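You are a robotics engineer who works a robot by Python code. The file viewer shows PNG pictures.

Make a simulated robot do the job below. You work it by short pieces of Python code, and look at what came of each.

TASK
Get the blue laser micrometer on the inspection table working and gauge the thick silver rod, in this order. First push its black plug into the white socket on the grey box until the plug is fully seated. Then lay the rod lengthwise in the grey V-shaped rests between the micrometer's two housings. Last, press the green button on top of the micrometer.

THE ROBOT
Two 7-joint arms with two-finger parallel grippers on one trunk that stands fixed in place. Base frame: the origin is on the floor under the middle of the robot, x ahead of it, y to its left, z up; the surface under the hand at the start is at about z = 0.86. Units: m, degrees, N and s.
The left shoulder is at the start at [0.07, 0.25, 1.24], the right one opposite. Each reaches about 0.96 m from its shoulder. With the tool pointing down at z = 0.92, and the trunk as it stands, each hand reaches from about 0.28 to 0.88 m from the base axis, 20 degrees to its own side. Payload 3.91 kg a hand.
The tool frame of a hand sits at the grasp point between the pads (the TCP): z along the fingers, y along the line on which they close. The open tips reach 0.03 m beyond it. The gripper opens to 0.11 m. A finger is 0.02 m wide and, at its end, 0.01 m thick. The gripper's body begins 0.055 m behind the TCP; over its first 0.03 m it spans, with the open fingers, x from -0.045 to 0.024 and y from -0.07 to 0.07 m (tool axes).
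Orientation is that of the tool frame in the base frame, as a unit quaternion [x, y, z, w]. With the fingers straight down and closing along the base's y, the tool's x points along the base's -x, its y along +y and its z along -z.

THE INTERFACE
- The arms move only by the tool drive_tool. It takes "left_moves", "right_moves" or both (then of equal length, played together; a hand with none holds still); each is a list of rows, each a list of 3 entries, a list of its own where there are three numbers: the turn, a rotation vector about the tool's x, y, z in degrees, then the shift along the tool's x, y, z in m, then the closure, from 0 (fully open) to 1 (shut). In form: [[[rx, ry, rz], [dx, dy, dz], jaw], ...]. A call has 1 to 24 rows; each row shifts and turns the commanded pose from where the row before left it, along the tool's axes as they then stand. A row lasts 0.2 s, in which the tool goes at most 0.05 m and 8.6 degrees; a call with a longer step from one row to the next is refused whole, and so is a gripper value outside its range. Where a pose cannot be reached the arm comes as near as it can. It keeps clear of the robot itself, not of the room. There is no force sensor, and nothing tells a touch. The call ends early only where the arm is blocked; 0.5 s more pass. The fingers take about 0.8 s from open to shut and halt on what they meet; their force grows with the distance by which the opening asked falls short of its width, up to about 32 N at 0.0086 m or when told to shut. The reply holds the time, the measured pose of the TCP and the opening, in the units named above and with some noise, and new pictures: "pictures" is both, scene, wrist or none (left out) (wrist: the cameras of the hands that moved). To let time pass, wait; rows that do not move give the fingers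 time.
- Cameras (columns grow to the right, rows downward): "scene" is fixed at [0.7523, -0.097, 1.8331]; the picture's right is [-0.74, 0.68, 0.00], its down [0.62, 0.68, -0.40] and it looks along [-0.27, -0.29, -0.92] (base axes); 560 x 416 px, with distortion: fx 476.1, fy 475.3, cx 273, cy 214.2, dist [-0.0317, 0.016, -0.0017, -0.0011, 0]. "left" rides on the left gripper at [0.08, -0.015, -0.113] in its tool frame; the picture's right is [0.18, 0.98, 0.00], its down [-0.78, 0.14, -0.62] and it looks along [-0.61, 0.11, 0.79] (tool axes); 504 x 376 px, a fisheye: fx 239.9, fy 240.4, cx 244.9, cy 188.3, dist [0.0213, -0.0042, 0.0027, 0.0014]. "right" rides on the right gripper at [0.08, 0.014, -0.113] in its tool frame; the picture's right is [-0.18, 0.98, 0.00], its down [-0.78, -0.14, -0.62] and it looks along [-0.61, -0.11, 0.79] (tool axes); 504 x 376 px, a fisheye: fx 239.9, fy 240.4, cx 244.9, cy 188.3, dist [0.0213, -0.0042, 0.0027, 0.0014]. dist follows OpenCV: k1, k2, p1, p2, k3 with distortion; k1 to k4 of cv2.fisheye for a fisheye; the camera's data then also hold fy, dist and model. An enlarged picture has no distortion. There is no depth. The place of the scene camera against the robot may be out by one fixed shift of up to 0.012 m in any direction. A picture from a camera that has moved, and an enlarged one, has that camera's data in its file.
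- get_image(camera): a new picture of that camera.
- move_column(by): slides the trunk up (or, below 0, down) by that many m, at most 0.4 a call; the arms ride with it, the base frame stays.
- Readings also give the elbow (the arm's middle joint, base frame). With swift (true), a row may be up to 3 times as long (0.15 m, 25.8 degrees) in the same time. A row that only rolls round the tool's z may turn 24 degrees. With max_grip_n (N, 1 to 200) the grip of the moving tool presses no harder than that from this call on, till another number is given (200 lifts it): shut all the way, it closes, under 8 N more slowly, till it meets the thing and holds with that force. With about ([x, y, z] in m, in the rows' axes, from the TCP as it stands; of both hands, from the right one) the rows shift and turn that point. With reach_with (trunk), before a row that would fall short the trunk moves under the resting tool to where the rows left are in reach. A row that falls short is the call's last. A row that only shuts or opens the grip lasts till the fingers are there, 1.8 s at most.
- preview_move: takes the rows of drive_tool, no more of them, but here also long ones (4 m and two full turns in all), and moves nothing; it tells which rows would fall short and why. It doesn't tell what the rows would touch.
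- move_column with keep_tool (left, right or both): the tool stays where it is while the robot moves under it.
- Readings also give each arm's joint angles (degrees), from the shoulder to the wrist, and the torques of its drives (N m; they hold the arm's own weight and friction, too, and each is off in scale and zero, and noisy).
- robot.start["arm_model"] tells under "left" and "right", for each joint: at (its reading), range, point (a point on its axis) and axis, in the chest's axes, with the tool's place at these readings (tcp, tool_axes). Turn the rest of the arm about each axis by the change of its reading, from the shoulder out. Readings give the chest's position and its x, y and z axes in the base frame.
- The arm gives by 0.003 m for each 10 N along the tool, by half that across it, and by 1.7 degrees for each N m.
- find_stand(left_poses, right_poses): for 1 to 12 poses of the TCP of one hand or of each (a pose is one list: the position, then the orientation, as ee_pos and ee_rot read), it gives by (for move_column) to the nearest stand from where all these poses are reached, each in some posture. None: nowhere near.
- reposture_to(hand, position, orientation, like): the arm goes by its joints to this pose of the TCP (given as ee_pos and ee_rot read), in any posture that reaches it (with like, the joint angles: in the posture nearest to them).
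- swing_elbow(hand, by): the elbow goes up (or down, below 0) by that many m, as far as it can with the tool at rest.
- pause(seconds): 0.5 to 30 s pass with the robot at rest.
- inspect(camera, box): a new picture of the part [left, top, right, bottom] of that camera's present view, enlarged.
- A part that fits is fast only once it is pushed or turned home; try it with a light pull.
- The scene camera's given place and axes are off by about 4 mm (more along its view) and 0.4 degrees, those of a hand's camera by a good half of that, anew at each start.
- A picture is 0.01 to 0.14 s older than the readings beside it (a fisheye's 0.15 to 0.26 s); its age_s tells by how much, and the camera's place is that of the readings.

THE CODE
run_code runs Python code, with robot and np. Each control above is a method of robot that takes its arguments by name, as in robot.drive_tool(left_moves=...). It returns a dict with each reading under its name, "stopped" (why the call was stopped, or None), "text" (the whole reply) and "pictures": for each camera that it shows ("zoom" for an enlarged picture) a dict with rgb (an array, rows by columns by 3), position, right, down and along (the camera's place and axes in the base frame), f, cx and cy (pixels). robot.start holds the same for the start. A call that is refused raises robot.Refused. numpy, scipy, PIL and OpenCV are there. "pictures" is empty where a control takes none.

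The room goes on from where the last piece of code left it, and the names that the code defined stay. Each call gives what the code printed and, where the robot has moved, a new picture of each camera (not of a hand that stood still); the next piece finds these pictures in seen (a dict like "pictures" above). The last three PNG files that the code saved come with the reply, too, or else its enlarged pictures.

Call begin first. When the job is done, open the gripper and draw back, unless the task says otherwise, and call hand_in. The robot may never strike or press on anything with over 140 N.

Request:
begin()

```text
The code runs in /workdir/runs/start0.
time: 0.0
left_ee_pos: [0.4951, -0.0917, 1.302]
left_ee_rot: [0.0, 1.0, 0.0, -0.001]
left_width: 0.1098
left_joint angles: [113.4, 5.0, -79.9, 84.8, -67.4, 103.3, -95.5]
left_joint torques: [22.46, 4.91, 11.02, -4.25, -0.61, 0.04, 0.24]
left_elbow: [0.4351, 0.2659, 1.4018]
right_ee_pos: [0.4291, -0.5816, 1.1965]
right_ee_rot: [0.0, 1.0, 0.001, -0.001]
right_width: 0.11
right_joint angles: [12.9, 111.8, -9.0, 104.1, 111.7, -89.2, 9.7]
right_joint torques: [9.0, 19.57, 9.14, -2.71, 0.0, -0.02, -0.02]
right_elbow: [0.0572, -0.6202, 1.384]
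trunk travel left (down, up): [-0.675, 0.265]
chest position: [0.0047, -0.0024, 1.2404]
chest axes: [[1.0, 0.0004, -0.0031], [-0.0004, 1.0, 0.0022], [0.0031, -0.0022, 1.0]]
at 0 s; pictures: scene, right, left
```

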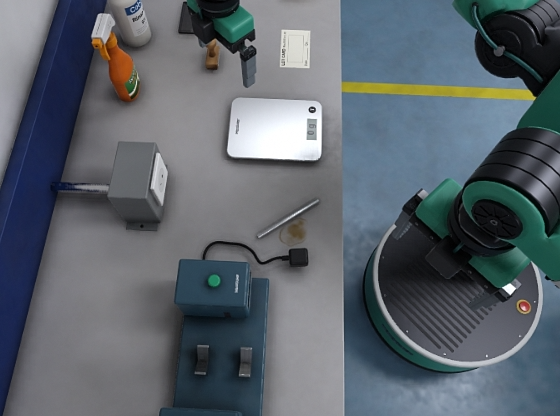

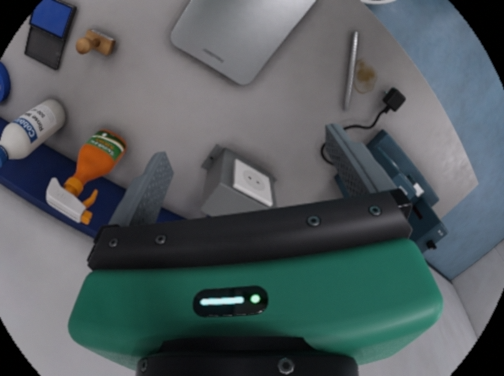

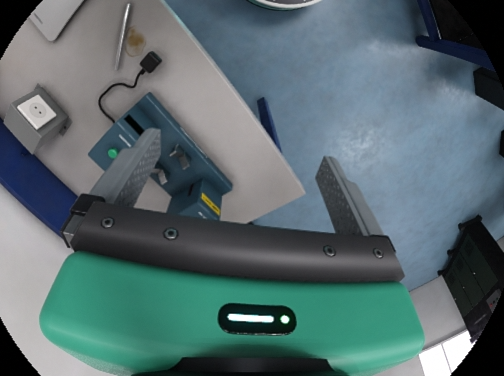

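```python
print(robot.start.keys())
print(robot.start['text'])
for k,v in robot.start['pictures'].items():
    print(k,{a:b for a,b in v.items() if a!='rgb'})
print(robot.start['arm_model'])
from PIL import Image
r=robot.inspect(camera='scene',box=[160,170,340,310])
Image.fromarray(r['pictures']['zoom']['rgb']).save('a.png'); print(r['text']); print({a:b for a,b in r['pictures']['zoom'].items() if a!='rgb'})
r=robot.inspect(camera='scene',box=[70,120,210,240])
Image.fromarray(r['pictures']['zoom']['rgb']).save('b.png')
r=robot.inspect(camera='scene',box=[130,250,340,416])
Image.fromarray(r['pictures']['zoom']['rgb']).save('c.png')
```

```text
dict_keys(['stopped', 'text', 'time', 'left_ee_pos', 'left_ee_rot', 'left_width', 'left_joint angles', 'left_joint torques', 'left_elbow', 'right_ee_pos', 'right_ee_rot', 'right_width', 'right_joint angles', 'right_joint torques', 'right_elbow', 'trunk travel left (down, up)', 'chest position', 'chest axes', 'pictures', 'arm_model'])
time: 0.0
left_ee_pos: [0.4951, -0.0917, 1.302]
left_ee_rot: [0.0, 1.0, 0.0, -0.001]
left_width: 0.1098
left_joint angles: [113.4, 5.0, -79.9, 84.8, -67.4, 103.3, -95.5]
left_joint torques: [22.46, 4.91, 11.02, -4.25, -0.61, 0.04, 0.24]
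left_elbow: [0.4351, 0.2659, 1.4018]
right_ee_pos: [0.4291, -0.5816, 1.1965]
right_ee_rot: [0.0, 1.0, 0.001, -0.001]
right_width: 0.11
right_joint angles: [12.9, 111.8, -9.0, 104.1, 111.7, -89.2, 9.7]
right_joint torques: [9.0, 19.57, 9.14, -2.71, 0.0, -0.02, -0.02]
right_elbow: [0.0572, -0.6202, 1.384]
trunk travel left (down, up): [-0.675, 0.265]
chest position: [0.0047, -0.0024, 1.2404]
chest axes: [[1.0, 0.0004, -0.0031], [-0.0004, 1.0, 0.0022], [0.0031, -0.0022, 1.0]]
scene {'position': array([ 0.7523, -0.097 ,  1.8331]), 'right': array([-0.7378,  0.675 ,  0.    ]), 'down': array([ 0.6194,  0.677 , -0.3974]), 'along': array([-0.2682, -0.2932, -0.9177]), 'f': 476.1, 'cx': 273.0, 'cy': 214.2, 'fy': 475.3, 'dist': array([-0.0317,  0.016 , -0.0017, -0.0011,  0.    ]), 'model': 'radial', 'age_s': 0.073}
right {'position': array([ 0.3478, -0.5665,  1.3103]), 'right': array([1.777e-01, 9.841e-01, 4.000e-04]), 'down': array([ 0.7762, -0.1404,  0.6146]), 'along': array([ 0.6049, -0.1089, -0.7889]), 'f': 239.9, 'cx': 244.9, 'cy': 188.3, 'fy': 240.4, 'dist': array([ 0.0213, -0.0042,  0.0027,  0.0014]), 'model': 'fisheye', 'age_s': 0.221}
left {'position': array([ 0.4112, -0.1073,  1.4168]), 'right': array([-1.804e-01,  9.836e-01, -2.000e-04]), 'down': array([0.7753, 0.1425, 0.6153]), 'along': array([ 0.6053,  0.1109, -0.7883]), 'f': 239.9, 'cx': 244.9, 'cy': 188.3, 'fy': 240.4, 'dist': array([ 0.0213, -0.0042,  0.0027,  0.0014]), 'model': 'fisheye', 'age_s': 0.198}
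{'left': {'at': [113.37, 5.04, -79.87, 84.8, -67.39, 103.26, -95.45], 'range': [[-66.0, 170.0], [-23.0, 147.0], [-147.0, 147.0], [2.0, 144.0], [-164.0, 164.0], [-115.0, 115.0], [-172.0, 172.0]], 'point': [[0.0662, 0.1771, 0.0002], [0.0662, 0.2527, 0.0], [0.1758, 0.2634, 0.0477], [0.4316, 0.2686, 0.163], [0.4607, 0.1575, 0.1982], [0.4837, -0.0861, 0.2568], [0.484, -0.0863, 0.2018]], 'axis': [[0.0, -1.0, 0.0022], [-0.3995, 0.002, 0.9167], [-0.9132, -0.0886, -0.3977], [0.4074, -0.1771, -0.8959], [-0.0917, 0.9681, -0.2331], [0.9954, 0.0954, 0.0047], [-0.0051, 0.0033, 1.0]], 'slides': [False, False, False, False, False, False, False], 'tcp': [0.4847, -0.0867, 0.0668], 'tool_axes': [[-1.0, -0.0004, -0.0051], [-0.0003, 1.0, -0.0033], [0.0051, -0.0033, -1.0]]}, 'right': {'at': [12.9, 111.84, -9.0, 104.08, 111.69, -89.22, 9.74], 'range': [[-66.0, 170.0], [-23.0, 147.0], [-147.0, 147.0], [2.0, 144.0], [-164.0, 164.0], [-115.0, 115.0], [-172.0, 172.0]], 'point': [[0.0662, -0.1717, 0.0009], [0.0662, -0.2473, 0.0011], [0.0561, -0.3586, 0.0448], [0.0524, -0.6194, 0.1485], [0.1723, -0.6176, 0.1549], [0.4203, -0.575, 0.1526], [0.4205, -0.5752, 0.0976]], 'axis': [[0.0, -1.0, 0.0022], [-0.9741, -0.0005, -0.2262], [-0.0842, -0.9274, 0.3644], [-0.0551, 0.3695, 0.9276], [0.9855, 0.1694, -0.0089], [0.1694, -0.9855, 0.0042], [0.0052, -0.0033, -1.0]], 'slides': [False, False, False, False, False, False, False], 'tcp': [0.4213, -0.5757, -0.0374], 'tool_axes': [[-1.0, -0.0002, -0.0052], [-0.0002, 1.0, -0.0033], [0.0052, -0.0033, -1.0]]}}
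2.94 times; it has an f, cx and cy of its own
{'position': array([ 0.7523, -0.097 ,  1.8331]), 'right': array([-0.7378,  0.675 ,  0.    ]), 'down': array([ 0.6194,  0.677 , -0.3974]), 'along': array([-0.2682, -0.2932, -0.9177]), 'f': 1399.8, 'cx': 347.6, 'cy': 130.1, 'age_s': 0.073}
at 0 s; pictures: a.png, b.png, c.png
```

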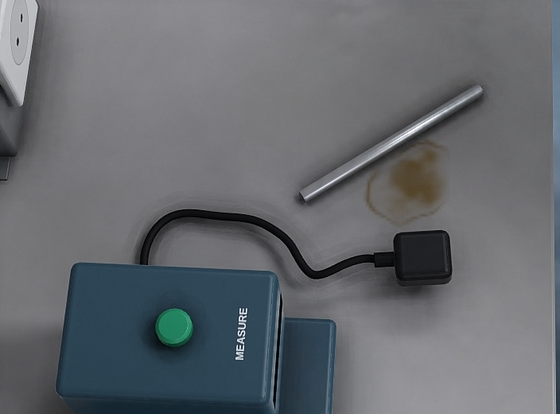

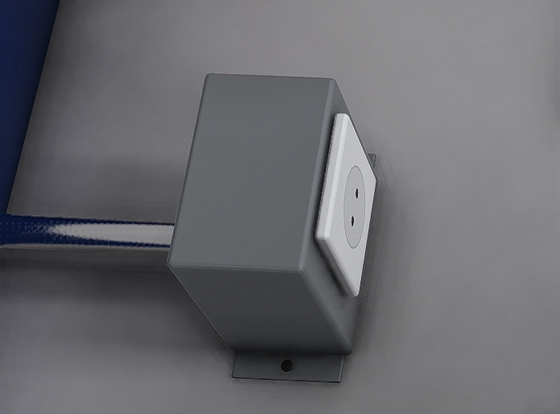

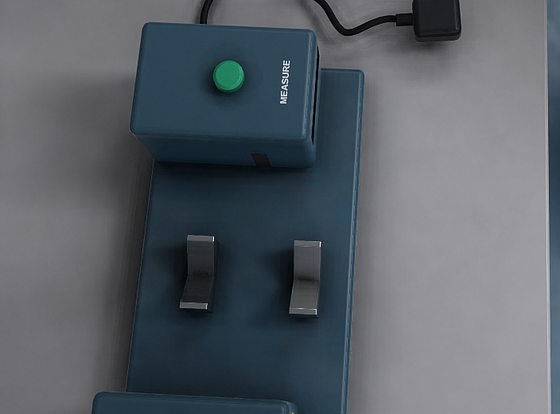

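```python
import cv2
from scipy.spatial.transform import Rotation as Rot
from PIL import Image, ImageDraw
np.set_printoptions(precision=4,suppress=True,linewidth=150)
def ray(c,u,v):
    m=c.get('model')
    K=np.array([[c['f'],0,c['cx']],[0,c.get('fy',c['f']),c['cy']],[0,0,1.]])
    p=np.array([[[u,v]]],float)
    if m=='fisheye':
        x,y=(u-c['cx'])/c['f'],(v-c['cy'])/c.get('fy',c['f'])
        td=np.hypot(x,y); k=c['dist']; t=td
        for _ in range(20):
            t=td/(1+k[0]*t**2+k[1]*t**4+k[2]*t**6+k[3]*t**8)
        s=np.sin(t)/max(td,1e-9)
        d=np.array([x*s,y*s,np.cos(t)])
    elif m=='radial':
        x,y=cv2.undistortPoints(p,K,np.array(c['dist']))[0,0]; d=np.array([x,y,1])
    else:
        d=np.array([(u-c['cx'])/c['f'],(v-c['cy'])/c['f'],1])
    w=d[0]*np.array(c['right'])+d[1]*np.array(c['down'])+d[2]*np.array(c['along'])
    return np.array(c['position'],float),w/np.linalg.norm(w)
def proj(c,P):
    P=np.array(P,float)-c['position']
    d=np.array([P@c['right'],P@c['down'],P@c['along']])
    m=c.get('model')
    if m=='fisheye':
        r=np.hypot(d[0],d[1]); t=np.arctan2(r,d[2]); k=c['dist']
        td=t*(1+k[0]*t**2+k[1]*t**4+k[2]*t**6+k[3]*t**8)
        return np.array([c['cx']+c['f']*td*d[0]/r,c['cy']+c['fy']*td*d[1]/r])
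    if m=='radial':
        K=np.array([[c['f'],0,c['cx']],[0,c['fy'],c['cy']],[0,0,1.]])
        return cv2.projectPoints(d[None],np.zeros(3),np.zeros(3),K,np.array(c['dist']))[0][0,0]
    return np.array([c['cx']+c['f']*d[0]/d[2],c['cy']+c['f']*d[1]/d[2]])
def onz(c,u,v,z):
    o,d=ray(c,u,v); return o+d*(z-o[2])/d[2]
def onplane(c,u,v,p0,n):
    o,d=ray(c,u,v); return o+d*((p0-o)@n)/(d@n)
def tri(obs):
    A=np.zeros((3,3));b=np.zeros(3);rs=[]
    for c,u,v in obs:
        o,d=ray(c,u,v);M=np.eye(3)-np.outer(d,d);A+=M;b+=M@o;rs.append((o,M))
    P=np.linalg.solve(A,b)
    return P,np.array([np.linalg.norm(M@(P-o)) for o,M in rs])
S0=robot.start['pictures']
s,l,r_=S0['scene'],S0['left'],S0['right']
print('plug',tri([(s,298,256),(l,151,61),(r_,394,99)]))
print('button',tri([(s,214,281),(l,112,154)]))
print('socket',tri([(s,160,179),(l,37,108),(r_,254,178)]))
print('rodA',tri([(s,318,200),(l,129,4),(r_,356,32)]))
print('rodB',tri([(s,258,237),(l,117,68),(r_,346,108)]))
print('stain',tri([(s,297,231),(l,134,40),(r_,365,75)]))
print('V1',tri([(s,246,361),(l,180,156)]))
for p in [(342,100),(343,400),(60,190),(130,228),(269,280)]:print(p,onz(s,*p,0.86))
```

```text
plug (array([ 0.5034, -0.295 ,  0.8929]), array([0.0024, 0.0033, 0.002 ]))
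button (array([ 0.6763, -0.3353,  1.0217]), array([0.0037, 0.0037]))
socket (array([ 0.6106, -0.5989,  0.9484]), array([0.0034, 0.0048, 0.0059]))
rodA (array([ 0.3743, -0.3668,  0.8692]), array([0.0044, 0.0045, 0.0022]))
rodB (array([ 0.5283, -0.3916,  0.8655]), array([0.0035, 0.0051, 0.0041]))
stain (array([ 0.4591, -0.3477,  0.8654]), array([0.0064, 0.0058, 0.0025]))
V1 (array([ 0.7219, -0.207 ,  0.9222]), array([0.0037, 0.0037]))
(342, 100) [ 0.1315 -0.5208  0.86  ]
(343, 400) [ 0.6313 -0.0304  0.86  ]
(60, 190) [ 0.7868 -0.781   0.86  ]
(130, 228) [ 0.7229 -0.596   0.86  ]
(269, 280) [ 0.5761 -0.3021  0.86  ]
at 0 s; pictures: none, as the robot has not moved
```

```python
ST={'last':robot.start}
JAW={'left':0.,'right':0.}
def upd(r):
    if 'left_ee_pos' in r: ST['last']=r
    return r
def pose(h):
    r=ST['last']; return np.array(r[h+'_ee_pos'],float),Rot.from_quat(r[h+'_ee_rot']).as_matrix()
def unit(v): v=np.array(v,float); return v/np.linalg.norm(v)
def Rzx(z,x):
    z=unit(z); x=np.array(x,float); x=unit(x-z*(x@z)); return np.column_stack([x,np.cross(z,x),z])
def Rdown(yaw):  # camera looks toward heading yaw
    c,s_=np.cos(np.radians(yaw)),np.sin(np.radians(yaw)); return Rzx([0,0,-1],[-c,-s_,0])
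def mkrows(p0,R0,p1,R1,jaw,step=0.04,ang=8.0,n=None):
    rv=Rot.from_matrix(R0.T@R1).as_rotvec()
    if n is None: n=max(1,int(np.ceil(max(np.linalg.norm(p1-p0)/step,np.degrees(np.linalg.norm(rv))/ang))))
    rows=[];R=R0.copy();dR=Rot.from_rotvec(rv/n).as_matrix()
    for i in range(n):
        rows.append([list(map(float,np.degrees(rv/n))),list(map(float,R.T@((p1-p0)/n))),float(jaw)]);R=R@dR
    return rows
def show(h,r=None):
    r=r or ST['last'];p,R=pose(h)
    print(h,'t',r['time'],'p',p,'z',R[:,2],'x',R[:,0],'w',r[h+'_width'],'stop',r['stopped'],'\n  q',r[h+'_joint angles'],'tau',r[h+'_joint torques'],'elb',r[h+'_elbow'])
def drive(h,rows,pictures='none',**kw):
    for i in range(0,len(rows),24):
        r=upd(robot.drive_tool(**{h+'_moves':rows[i:i+24]},pictures=pictures,**kw))
        if r['stopped']: print('STOPPED',r['text']); break
    return r
def goto(h,p,R=None,jaw=None,step=0.04,ang=8.0,quiet=False,**kw):
    p0,R0=pose(h); R=R0 if R is None else R
    if jaw is not None: JAW[h]=jaw
    r=drive(h,mkrows(p0,R0,np.array(p,float),R,JAW[h],step,ang),**kw)
    if not quiet: show(h)
    return r
def prev(h,wps):
    p0,R0=pose(h);rows=[]
    for p,R in wps:
        rows+=mkrows(p0,R0,np.array(p,float),R,JAW[h],n=1);p0,R0=np.array(p,float),R
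    print(robot.preview_move(**{h+'_moves':rows})['text'])
def zoom(cam,box,name=None):
    r=robot.inspect(camera=cam,box=[int(round(b)) for b in box]);c=r['pictures']['zoom']
    if name: Image.fromarray(c['rgb']).save(name)
    return c
def img(cam): return robot.get_image(camera=cam)['pictures'][cam]
def zoomat(cam,P,half,name=None,c=None):
    c=c or img(cam);u,v=proj(c,P);H,W=c['rgb'].shape[:2]
    hw,hh=half,half*H/W
    u=np.clip(u,hw,W-hw);v=np.clip(v,hh,H-hh)
    return zoom(cam,[u-hw,v-hh,u+hw,v+hh],name)
A=unit([0.714,0.700,0]);B=np.array([A[1],-A[0],0]);Z=np.array([0,0,1.])
prev('right',[([0.44,-0.40,1.17],Rdown(0)),([0.47,-0.33,1.05],Rdown(0))])
```

```text
every row is in reach
at 0 s; pictures: scene
```

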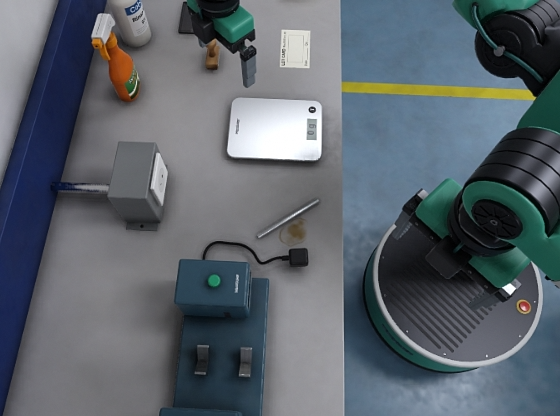

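```python
goto('left',[0.45,0.12,1.30])
goto('right',[0.44,-0.42,1.15],Rdown(0))
goto('right',[0.45,-0.34,1.02],Rdown(0))
c1=img('right');z1=zoomat('right',[0.503,-0.295,0.88],45,'a.png',c1)
```

```text
left t 2.4 p [0.4474 0.1187 1.3033] z [-0.002  0.    -1.   ] x [-1.     0.     0.002] w 0.1098 stop None 
  q [118.9, 36.3, -83.5, 111.0, -59.2, 102.6, -100.4] tau [18.66, -1.61, 9.12, -5.54, -0.51, 0.16, 0.07] elb [0.3632, 0.4727, 1.4009]
right t 4.6 p [ 0.4389 -0.4193  1.1511] z [-0.002  0.002 -1.   ] x [-1.    -0.     0.002] w 0.11 stop None 
  q [-10.0, 118.4, 10.7, 120.7, 114.2, -75.5, 32.8] tau [12.02, 15.97, 8.23, -3.17, 0.04, -0.01, -0.04] elb [0.1223, -0.5987, 1.4268]
right t 6.0 p [ 0.4501 -0.3417  1.0202] z [ 0.002 -0.006 -1.   ] x [-1.    -0.    -0.002] w 0.11 stop None 
  q [-37.5, 129.5, 18.1, 125.9, 102.7, -52.4, 51.0] tau [16.59, 9.13, 6.55, -2.0, 0.09, 0.1, -0.02] elb [0.2448, -0.5546, 1.4334]
at 6 s; pictures: scene, right, left, a.png
```

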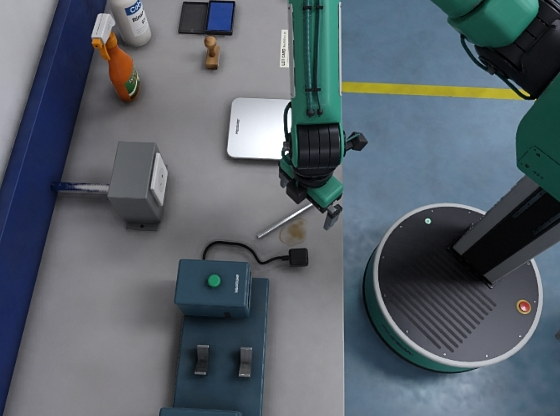

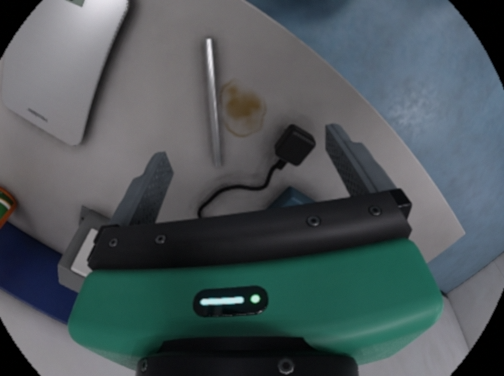

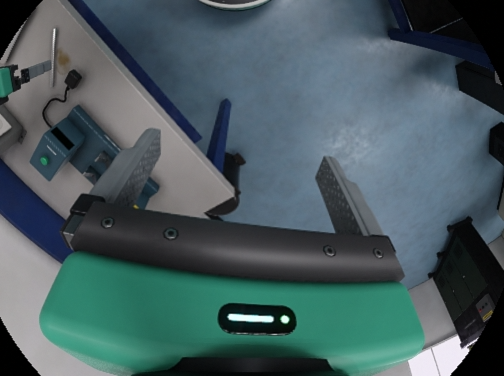

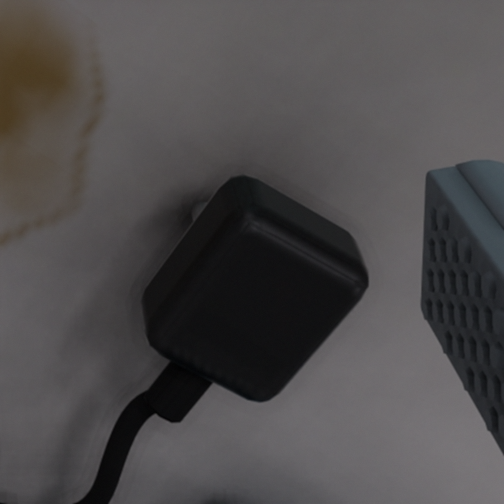

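```python
print({a:b for a,b in z1.items() if a!='rgb'})
def Rtilt(yaw,tilt):  # tool leaning: z goes from down toward heading yaw by tilt; camera below/behind
    h=np.array([np.cos(np.radians(yaw)),np.sin(np.radians(yaw)),0]);t=np.radians(tilt)
    return Rzx(h*np.sin(t)-Z*np.cos(t),-h*np.cos(t)-Z*np.sin(t))
SOCK=np.array([0.6106,-0.5989,0.9484])
p=SOCK-0.16*B+0.12*Z
prev('right',[([0.45,-0.40,1.08],Rtilt(-20,20)),(p,Rtilt(-45.6,45))])
goto('right',[0.45,-0.40,1.08],Rtilt(-20,20))
goto('right',p,Rtilt(-45.6,45))
c2=img('right');z2=zoomat('right',SOCK,50,'a.png',c2)
```

```text
{'position': array([ 0.368 , -0.3262,  1.1342]), 'right': array([ 0.1761,  0.9844, -0.0046]), 'down': array([ 0.7743, -0.1356,  0.6182]), 'along': array([ 0.6079, -0.1124, -0.786 ]), 'f': 1229.9, 'cx': -11.3, 'cy': 515.2, 'age_s': 0.239}
every row is in reach
right t 7.3 p [ 0.45   -0.3988  1.0806] z [ 0.3284 -0.1103 -0.9381] x [-0.8802  0.3245 -0.3463] w 0.11 stop None 
  q [-14.0, 122.7, 2.1, 133.8, 82.4, -51.7, 77.8] tau [11.35, 14.09, 6.67, -2.59, -0.29, 0.0, -0.07] elb [0.1421, -0.5877, 1.4471]
right t 8.7 p [ 0.5002 -0.4855  1.0664] z [ 0.4898 -0.507  -0.7093] x [-0.5014  0.5018 -0.7049] w 0.11 stop None 
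  q [-25.8, 121.9, 4.2, 130.1, 48.1, -66.2, 118.0] tau [14.1, 13.05, 7.24, -1.42, -0.64, -0.39, 0.09] elb [0.1787, -0.5858, 1.4179]
at 9 s; pictures: scene, right, a.png
```

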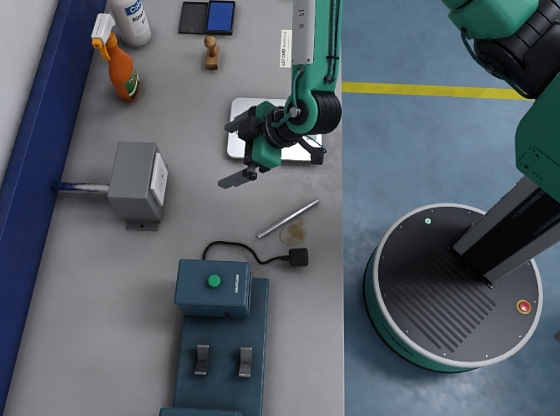

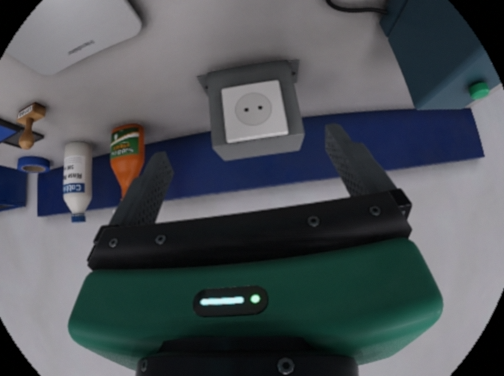

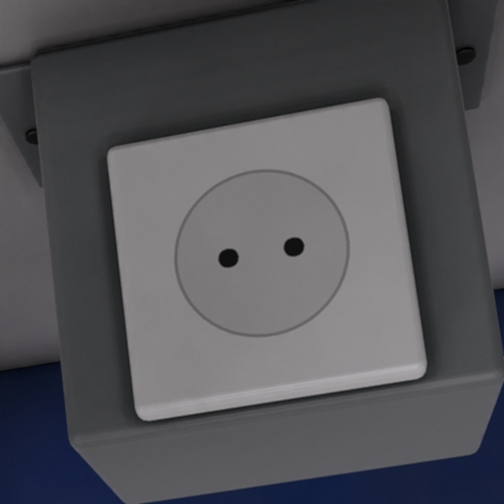

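```python
VS=[(pose('right'),z2)]
def snap(h,P,half,name=None):
    upd(robot.pause(seconds=0.5)); c=img(h); z=zoomat(h,P,half,name,c); return (pose(h),z)
goto('right',SOCK-0.13*B+0.10*Z-0.09*A,Rtilt(-20,45))
VS.append(snap('right',SOCK,50,'a.png'))
goto('right',SOCK-0.10*B+0.04*Z,Rtilt(-45.6,55))
VS.append(snap('right',SOCK,65,'b.png'))
goto('right',SOCK-0.09*B+0.14*Z+0.02*A,Rtilt(-60,20))
VS.append(snap('right',SOCK,55,'c.png'))
```

```text
right t 10.6 p [ 0.4535 -0.5685  1.0492] z [ 0.6649 -0.2407 -0.7071] x [-0.6646  0.2414 -0.7071] w 0.11 stop None 
  q [7.5, 120.6, -41.0, 127.8, 28.1, -29.4, 99.8] tau [7.15, 17.83, 6.53, -1.39, -0.25, -0.12, 0.03] elb [0.0605, -0.5996, 1.4302]
right t 13.4 p [ 0.5422 -0.5286  0.9897] z [ 0.572  -0.5865 -0.5734] x [-0.3959  0.4149 -0.8192] w 0.11 stop None 
  q [11.3, 67.7, -21.6, 120.0, 11.9, -84.7, 82.8] tau [11.9, 16.22, 8.72, 3.59, -0.8, 0.2, 0.05] elb [0.1217, -0.618, 1.0882]
right t 16.0 p [ 0.5604 -0.5173  1.0867] z [ 0.1713 -0.2973 -0.9393] x [-0.4665  0.8152 -0.3432] w 0.11 stop None 
  q [41.7, 59.5, -20.6, 105.1, 50.1, -115.7, 76.7] tau [18.38, 12.09, 8.63, 2.85, -0.26, 0.01, 0.01] elb [0.2234, -0.5907, 1.0993]
at 17 s; pictures: scene, right, a.png, b.png, c.png
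```

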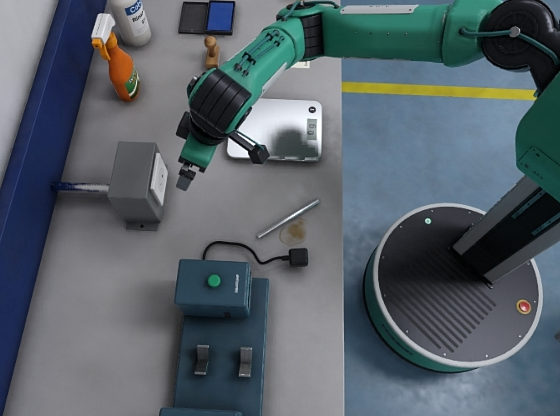

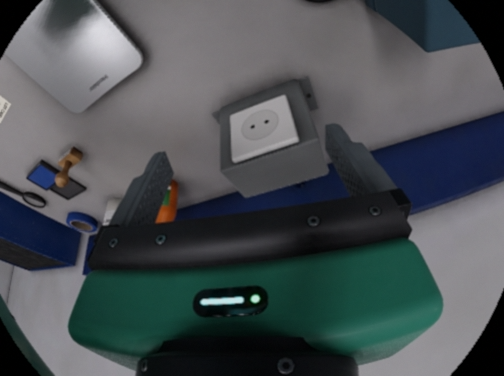

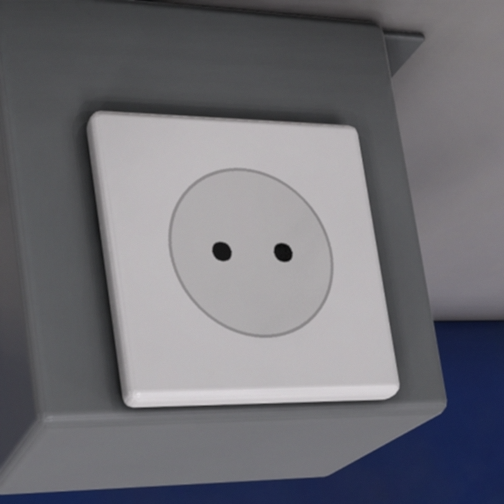

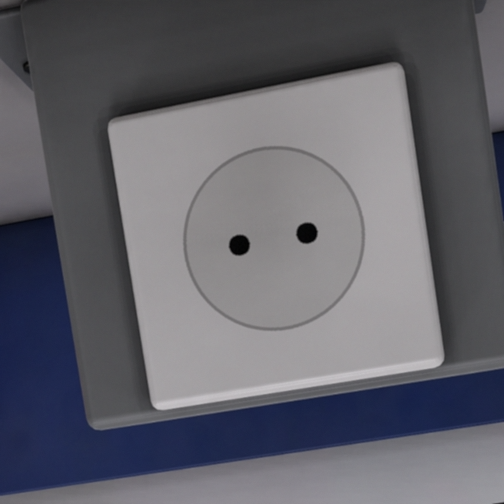

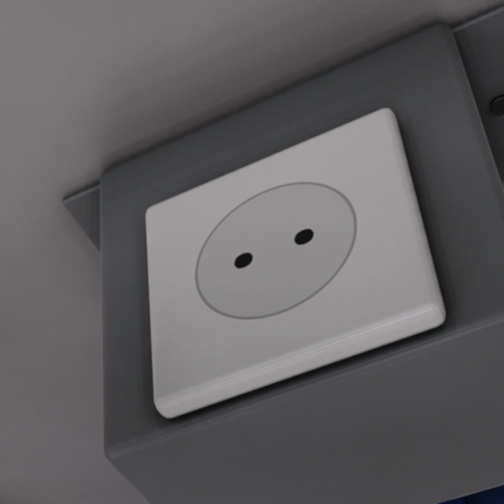

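```python
from scipy import ndimage as ndi
from scipy.optimize import least_squares
def gray(c): return c['rgb'].astype(float).mean(2)
def blob(c,u,v,r=18):
    g=gray(c);u,v=int(u),int(v);w=g[v-r:v+r+1,u-r:u+r+1]
    bg=np.median(np.r_[w[0],w[-1],w[:,0],w[:,-1]]);lo=w.min()
    m=np.clip((bg-w)/(bg-lo),0,1);m=np.clip((m-0.2)/0.6,0,1)
    y,x=ndi.center_of_mass(m);return np.array([u-r+x,v-r+y])
H0=[[(228,258),(294,246)],[(222,251),(283,252)],[(239,245),(307,233)],[(243,260),(304,237)]]
HS=[[blob(VS[i][1],*h) for h in H0[i]] for i in range(4)]
hh=[]
for k in range(2):
    P,e=tri([(VS[i][1],*HS[i][k]) for i in range(4)]);print(P,e);hh.append(P)
print(hh[1]-hh[0],np.linalg.norm(hh[1]-hh[0]))
def ringpts(c,C,u,w,rad):
    g=ndi.gaussian_filter(gray(c),0.8);pts=[]
    for a in np.linspace(0,2*np.pi,48,endpoint=False):
        rs=np.linspace(rad-0.004,rad+0.004,81)
        uv=np.array([proj(c,C+r*(np.cos(a)*u+np.sin(a)*w)) for r in rs])
        val=ndi.map_coordinates(g,[uv[:,1],uv[:,0]],order=3)
        pts.append(uv[np.argmin(val)])
    return np.array(pts)
C=(hh[0]+hh[1])/2;u=unit(hh[1]-hh[0])
cor=[[(108,148),(387,97),(427,368),(138,410)],[(91,111),(357,125),(399,386),(127,396)],[(109,119),(402,62),(444,360),(153,405)],[(146,208),(388,107),(436,304),(157,402)]]
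cs=[]
for k in range(4):
    P,e=tri([(VS[i][1],*cor[i][k]) for i in range(4)]);print(P,e);cs.append(P)
w=unit(cs[2]+cs[3]-cs[0]-cs[1]);print('w',w,np.degrees(np.arcsin(w[2])),np.linalg.norm(cs[1]-cs[0]))
print([np.linalg.norm(onplane(VS[2][1],*q,C,np.cross(u,w))-C) for q in [(184,243),(364,235),(273,147),(274,329)]])
```

```text
[ 0.611  -0.6042  0.9417] [0.0023 0.0003 0.0008 0.0014]
[ 0.6244 -0.5908  0.9417] [0.0024 0.0004 0.0008 0.0015]
[ 0.0134  0.0134 -0.    ] 0.018995863874228046
[ 0.59   -0.6281  0.9001] [0.0022 0.0005 0.0012 0.0016]
[ 0.6477 -0.569   0.9009] [0.0025 0.001  0.0008 0.0013]
[ 0.6479 -0.5693  0.9822] [0.0027 0.001  0.001  0.0012]
[ 0.5906 -0.6288  0.9816] [0.0019 0.0006 0.0008 0.0019]
w [ 0.0052 -0.0061  1.    ] 89.54122031132162 0.08261044537077457
[np.float64(0.024126060931084565), np.float64(0.02577269117926702), np.float64(0.025131553188780822), np.float64(0.024532477349324816)]
at 17 s; pictures: none, as the robot has not moved
```

```python
for k in range(2):
    P,e=tri([(VS[i][1],*HS[i][k]) for i in range(1,4)]);print(P,e);hh[k]=P
PL=np.array([0.503,-0.295,0.885])
goto('right',[0.45,-0.52,1.15],Rtilt(-45,25))
p=PL-0.16*B;p[2]=0.93
prev('left',[([0.40,-0.10,1.10],Rtilt(-45,35)),(p,Rtilt(-45,55))])
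```

```text
[ 0.6117 -0.604   0.9411] [0.0005 0.0004 0.0006]
[ 0.6252 -0.5905  0.941 ] [0.0004 0.0004 0.0007]
right t 18.4 p [ 0.4489 -0.5209  1.1531] z [ 0.2975 -0.2993 -0.9066] x [-0.6466  0.6354 -0.422 ] w 0.11 stop None 
  q [38.0, 93.0, -24.3, 124.7, 75.1, -94.4, 75.6] tau [9.6, 15.17, 9.06, -0.88, -0.36, 0.24, -0.05] elb [0.0774, -0.6505, 1.2617]
left hand would fall short: row 2 (row 2: joint 5 at its end (1 is at the shoulder); short by 0.019 m and 2.0 degrees; another posture of the arm reaches the last pose; with reach_with the robot looks for a place from which the rows are in reach)
at 18 s; pictures: scene, right
```

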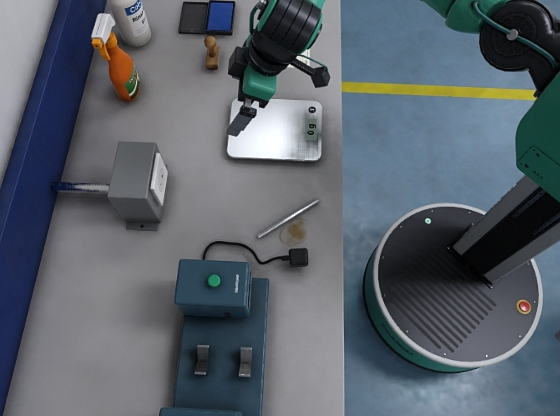

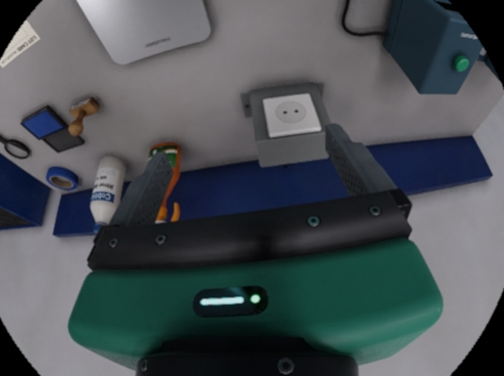

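```python
for yaw,tilt,pp in [(-60,45,[0.42,-0.16,0.94]),(-70,50,[0.44,-0.14,0.95]),(-45,40,[0.39,-0.18,0.94]),(-60,55,[0.42,-0.16,0.95])]:
    print(yaw,tilt);prev('left',[([0.42,-0.05,1.10],Rtilt(yaw,30)),(pp,Rtilt(yaw,tilt))])
```

```text
-60 45
every row is in reach
-70 50
every row is in reach
-45 40
every row is in reach
-60 55
every row is in reach
at 18 s; pictures: scene
```

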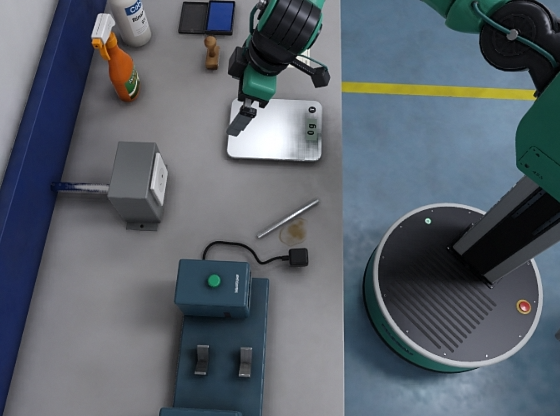

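```python
goto('left',[0.42,-0.05,1.10],Rtilt(-60,30))
goto('left',[0.42,-0.16,0.95],Rtilt(-60,55))
LP=[snap('left',PL,32,'a.png')]
im=LP[0][1]['rgb'].astype(float);Image.fromarray(np.clip(255*(im/255)**0.55,0,255).astype(np.uint8)).resize((1008,1008),Image.BICUBIC).save('a.png')
```

```text
left t 20.5 p [ 0.4193 -0.0481  1.0973] z [ 0.2497 -0.4258 -0.8697] x [-0.4329  0.7543 -0.4936] w 0.1098 stop None 
  q [95.7, 24.7, -91.0, 129.1, -107.4, 67.3, -130.8] tau [20.53, 1.67, 10.56, -1.53, -0.89, -0.2, 0.21] elb [0.4376, 0.3991, 1.2768]
left t 22.0 p [ 0.4208 -0.1594  0.9518] z [ 0.4057 -0.714  -0.5706] x [-0.2859  0.4938 -0.8212] w 0.1098 stop None 
  q [63.1, 15.9, -96.0, 119.5, -163.5, 55.0, -121.4] tau [21.83, 0.2, 9.75, 4.0, -1.08, -0.26, 0.32] elb [0.4179, 0.3401, 1.0617]
at 23 s; pictures: scene, left, a.png
```

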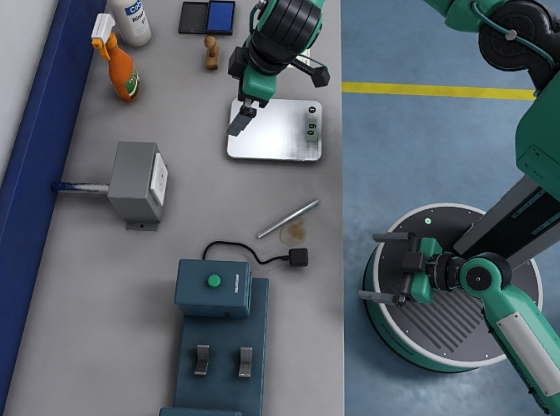

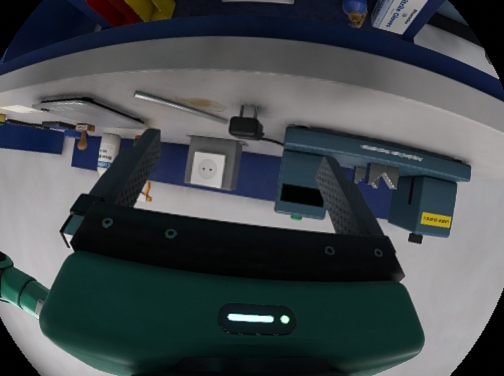

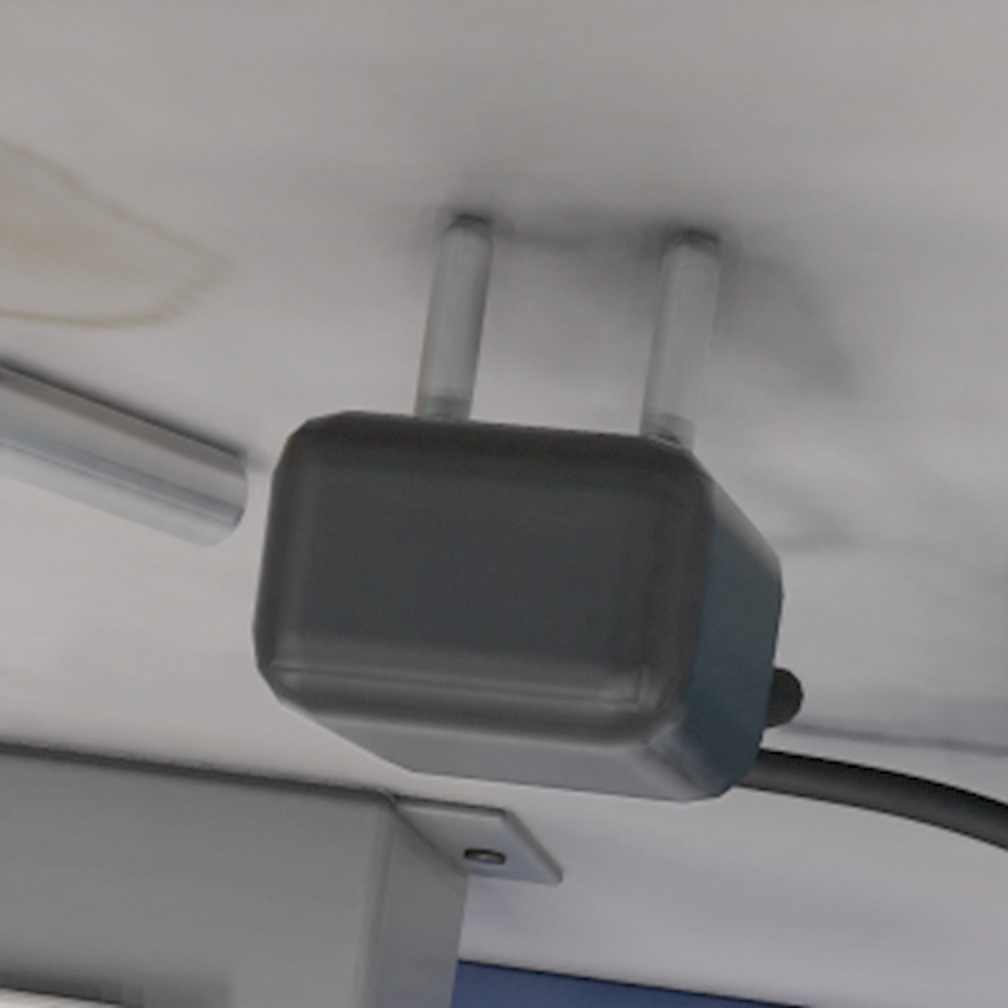

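```python
def enh(c,name,g=0.55,s=2,flip=False):
    im=c['rgb'].astype(float);im=Image.fromarray(np.clip(255*(im/255)**g,0,255).astype(np.uint8));im=im.resize((im.width*s,im.height*s),Image.BICUBIC);im.save(name)
zv=zoomat('left',[0.72,-0.21,0.93],80);enh(zv,'b.png',0.7)
prev('left',[([0.51,-0.15,0.97],Rtilt(-95,50))])
goto('left',[0.50,-0.15,0.96],Rtilt(-95,50))
LP.append(snap('left',PL,32));enh(LP[-1][1],'a.png')
```

```text
every row is in reach
left t 24.9 p [ 0.4988 -0.1556  0.9597] z [-0.0612 -0.7625 -0.6441] x [ 0.051   0.6421 -0.7649] w 0.1098 stop None 
  q [111.7, -3.3, -142.2, 99.1, -110.1, -16.3, -146.9] tau [22.66, 4.79, 7.58, -4.05, -0.37, -0.29, 0.14] elb [0.4461, 0.2131, 1.3711]
at 25 s; pictures: scene, left, b.png, a.png
```

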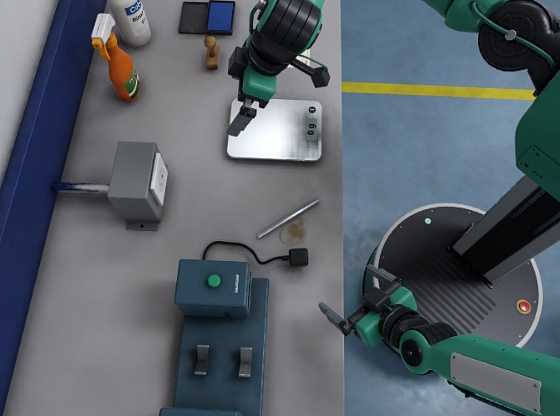

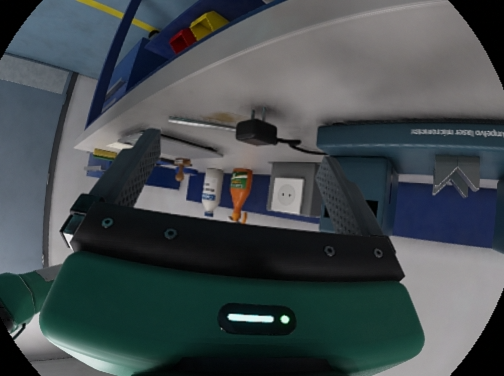

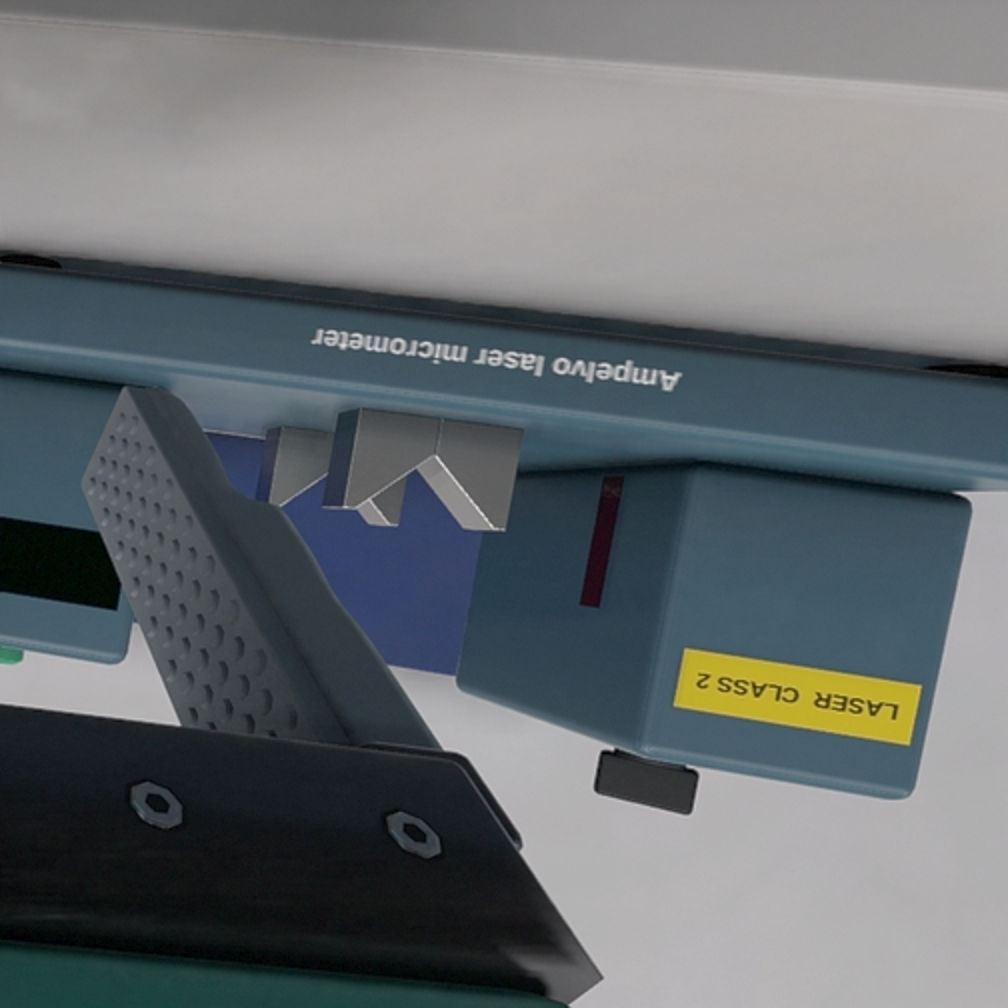

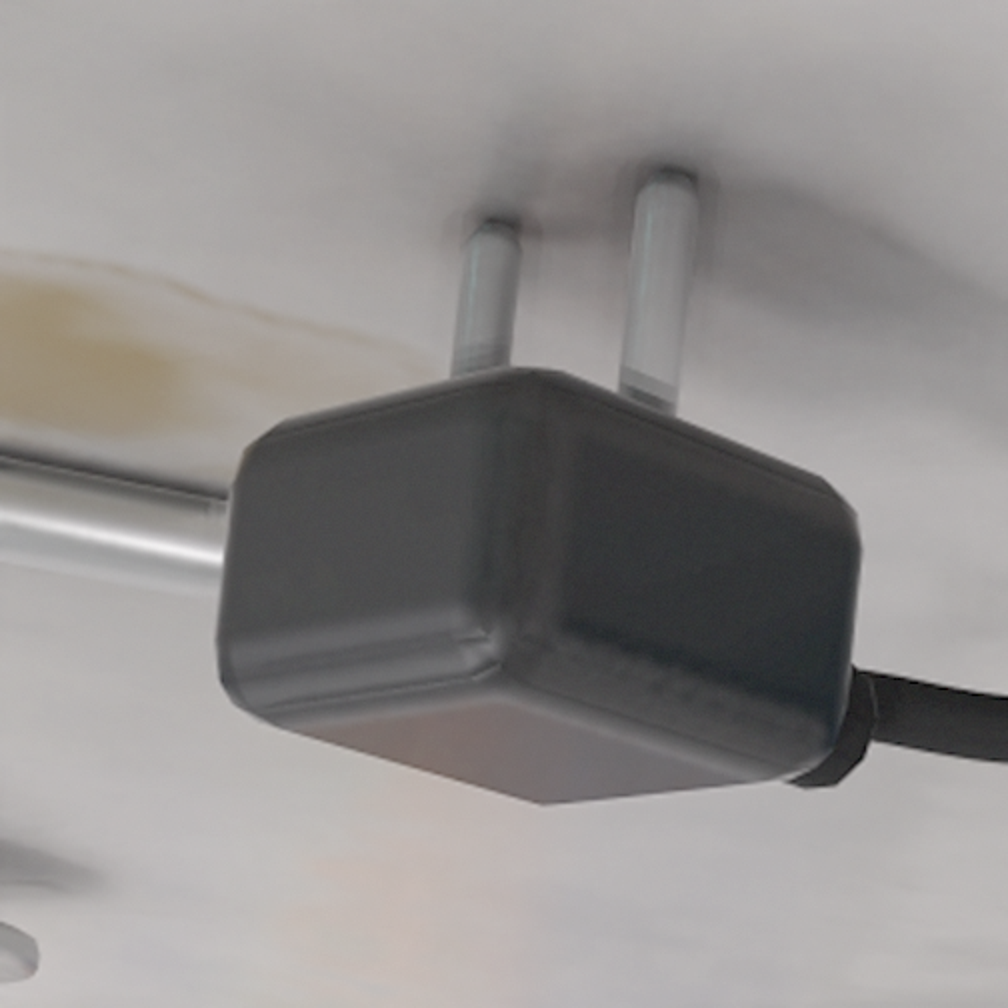

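```python
c0,c1_=LP[0][1],LP[1][1]
def h2(u,v): return (u-0.5)/2,(v-0.5)/2
for nm,a,b in [('tip1',(467,218),(496,222)),('tip2',(692,233),(668,172))]:
    print(nm,tri([(c0,*h2(*a)),(c1_,*h2(*b))]))
sil0=[(400,412),(520,424),(620,435),(330,413),(292,432),(272,475),(262,560),(253,635),(265,690),(330,732),(400,767),(500,783),(620,796),(700,799),(740,780),(765,735),(775,660),(781,575),(750,515),(705,462)]
sil1=[(530,366),(440,379),(340,405),(280,424),(246,450),(230,520),(216,640),(225,690),(270,724),(400,764),(540,803),(650,794),(760,780),(855,640),(861,545),(850,505),(820,476),(720,433),(600,385)]
silr=[(236,176),(300,201),(350,234),(368,280),(355,306),(315,353),(272,398),(250,399),(220,385),(155,352),(142,300),(165,263),(205,208)]
def support(c,uv,C,R,half,r):
    # signed distance of a pixel ray from the rounded box
    o,d=ray(c,*uv);o=R.T@(o-C);d=R.T@d;t0=-(o@d)
    ts=t0+np.linspace(-0.04,0.04,401);P=o+ts[:,None]*d
    q=np.abs(P)-(half-r);sd=np.linalg.norm(np.maximum(q,0),axis=1)+np.minimum(q.max(1),0)-r
    return sd.min()
def linedist(c,uv,P,dirn):
    o,d=ray(c,*uv);n=unit(np.cross(d,dirn));return (P-o)@n
pins0=[[(462,250),(446,390)],[(688,265),(671,410)]];pins1=[[(492,255),(482,355)],[(665,210),(651,370)]]
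R0p=np.column_stack([B,A,Z])
def res(x,useR=True):
    C=x[:3];R=R0p@Rot.from_rotvec(x[3:6]).as_matrix();half=x[6:9];r=x[9];off=x[10];e=[]
    for uv in sil0:e.append(support(c0,h2(*uv),C,R,half,r))
    for uv in sil1:e.append(support(c1_,h2(*uv),C,R,half,r))
    for uv in silr:e.append(support(z1,uv,C+np.array([x[11],x[12],0]),R,half,r))
    for c,pp in[(c0,pins0),(c1_,pins1)]:
        for sg,q in zip([-1,1],pp):
            for uv in q:e.append(linedist(c,h2(*uv),C+R@np.array([off,sg*0.0095,0]),R[:,2]))
    return np.array(e)*1000
f=least_squares(res,np.r_[0.503,-0.295,0.89,0,0,0,0.02,0.018,0.013,0.004,0,0,0],x_scale=0.01,diff_step=None)
print(f.x,np.degrees(f.x[3:6]),np.abs(f.fun).max(),f.fun.std())
PC=f.x[:3];PR=R0p@Rot.from_rotvec(f.x[3:6]).as_matrix();PH=f.x[6:9];print(PR)
```

```text
tip1 (array([ 0.4994, -0.3016,  0.8599]), array([0.0006, 0.0006]))
tip2 (array([ 0.5115, -0.2867,  0.8598]), array([0.0006, 0.0006]))
[ 0.5065 -0.2947  0.8914 -0.0157  0.042   0.1126  0.0199  0.0179  0.0121  0.0058  0.0004 -0.0023  0.0015] [-0.9007  2.4063  6.4538] 0.907676460486665 0.3909897431078913
[[ 0.775   0.6306  0.0416]
 [-0.6305  0.776  -0.0167]
 [-0.0428 -0.0133  0.999 ]]
at 25 s; pictures: none, as the robot has not moved
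```

```python
al=np.radians(35)
cdir=unit([0.775,-0.6305,0]);pdir=-Z
tz=pdir*np.cos(al)+cdir*np.sin(al);tx=-cdir*np.cos(al)+pdir*np.sin(al)
RG=Rzx(tz,tx);PC0=np.array([0.5058,-0.2944,0.891])
PG=PC0+0.003*pdir+0.0046*cdir-0.03*tz
SC=(hh[0]+hh[1])/2;SU=unit((hh[1]-hh[0])*[1,1,0]);print(SC,SU,np.degrees(np.arctan2(SU[1],SU[0])),np.degrees(np.arctan2(*(cs[1]+cs[2]-cs[0]-cs[3])[1::-1])))
SN=np.array([SU[1],-SU[0],0])  # insertion direction
RI=Rzx(SN*np.cos(al)-Z*np.sin(al),Z*np.cos(al)+SN*np.sin(al))
PI=SC-0.012*SN+0.003*SN-0.0046*Z-0.03*RI[:,2]
print(PG,PI)
Rm=lambda a:Rtilt(-42,45)@Rot.from_euler('z',a,degrees=True).as_matrix()
prev('right',[([0.45,-0.36,1.08],RG),(PG-0.07*tz,RG),(PG,RG),(PG+0.06*Z,RG),([0.49,-0.40,0.99],Rm(-30)),([0.51,-0.46,0.99],Rm(-100)),(PI-0.08*SN+0.02*Z,RI),(PI,RI)])
prev('left',[([0.60,-0.07,0.99],Rtilt(-112,48))])
```

```text
[ 0.6185 -0.5972  0.9411] [ 0.7071  0.7071 -0.    ] 45.00106289786554 45.886687583848015
[ 0.496  -0.2864  0.9126] [ 0.5947 -0.5735  0.9537]
every row is in reach
every row is in reach
at 25 s; pictures: scene
```

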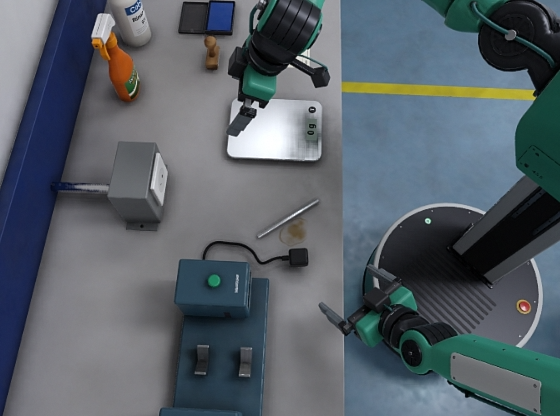

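```python
goto('left',[0.60,-0.06,1.00],Rtilt(-112,48),step=0.03,ang=5)
goto('right',[0.45,-0.36,1.08],RG,step=0.03)
goto('right',PG-0.06*tz,RG,jaw=0.33,step=0.03)
RP=[snap('right',PC0,45)];enh(RP[-1][1],'a.png')
LP.append(snap('left',PC0,32));enh(LP[-1][1],'b.png')
```

```text
left t 27.0 p [ 0.5994 -0.0595  0.9988] z [-0.2771 -0.6904 -0.6682] x [ 0.2532  0.6184 -0.744 ] w 0.1098 stop None 
  q [111.8, 3.6, -147.1, 80.1, -157.9, -46.6, -116.1] tau [27.21, 3.49, 7.14, -5.73, 0.04, -0.09, 0.12] elb [0.4505, 0.2648, 1.3747]
right t 29.4 p [ 0.4494 -0.3621  1.0771] z [ 0.4445 -0.3601 -0.8202] x [-0.6324  0.5223 -0.572 ] w 0.11 stop None 
  q [49.2, 67.2, -45.4, 141.3, 48.9, -111.8, 95.1] tau [13.52, 8.56, 7.16, 0.58, -0.56, -0.11, 0.02] elb [0.2074, -0.6141, 1.1377]
right t 31.1 p [ 0.4698 -0.2634  0.9636] z [ 0.4457 -0.3696 -0.8153] x [-0.6363  0.5099 -0.5789] w 0.0739 stop None 
  q [46.4, 49.2, -64.9, 134.0, 28.4, -113.6, 104.0] tau [17.41, 5.88, 7.42, 4.61, -0.44, -0.01, -0.01] elb [0.2748, -0.54, 1.0596]
at 32 s; pictures: scene, right, left, a.png, b.png
```

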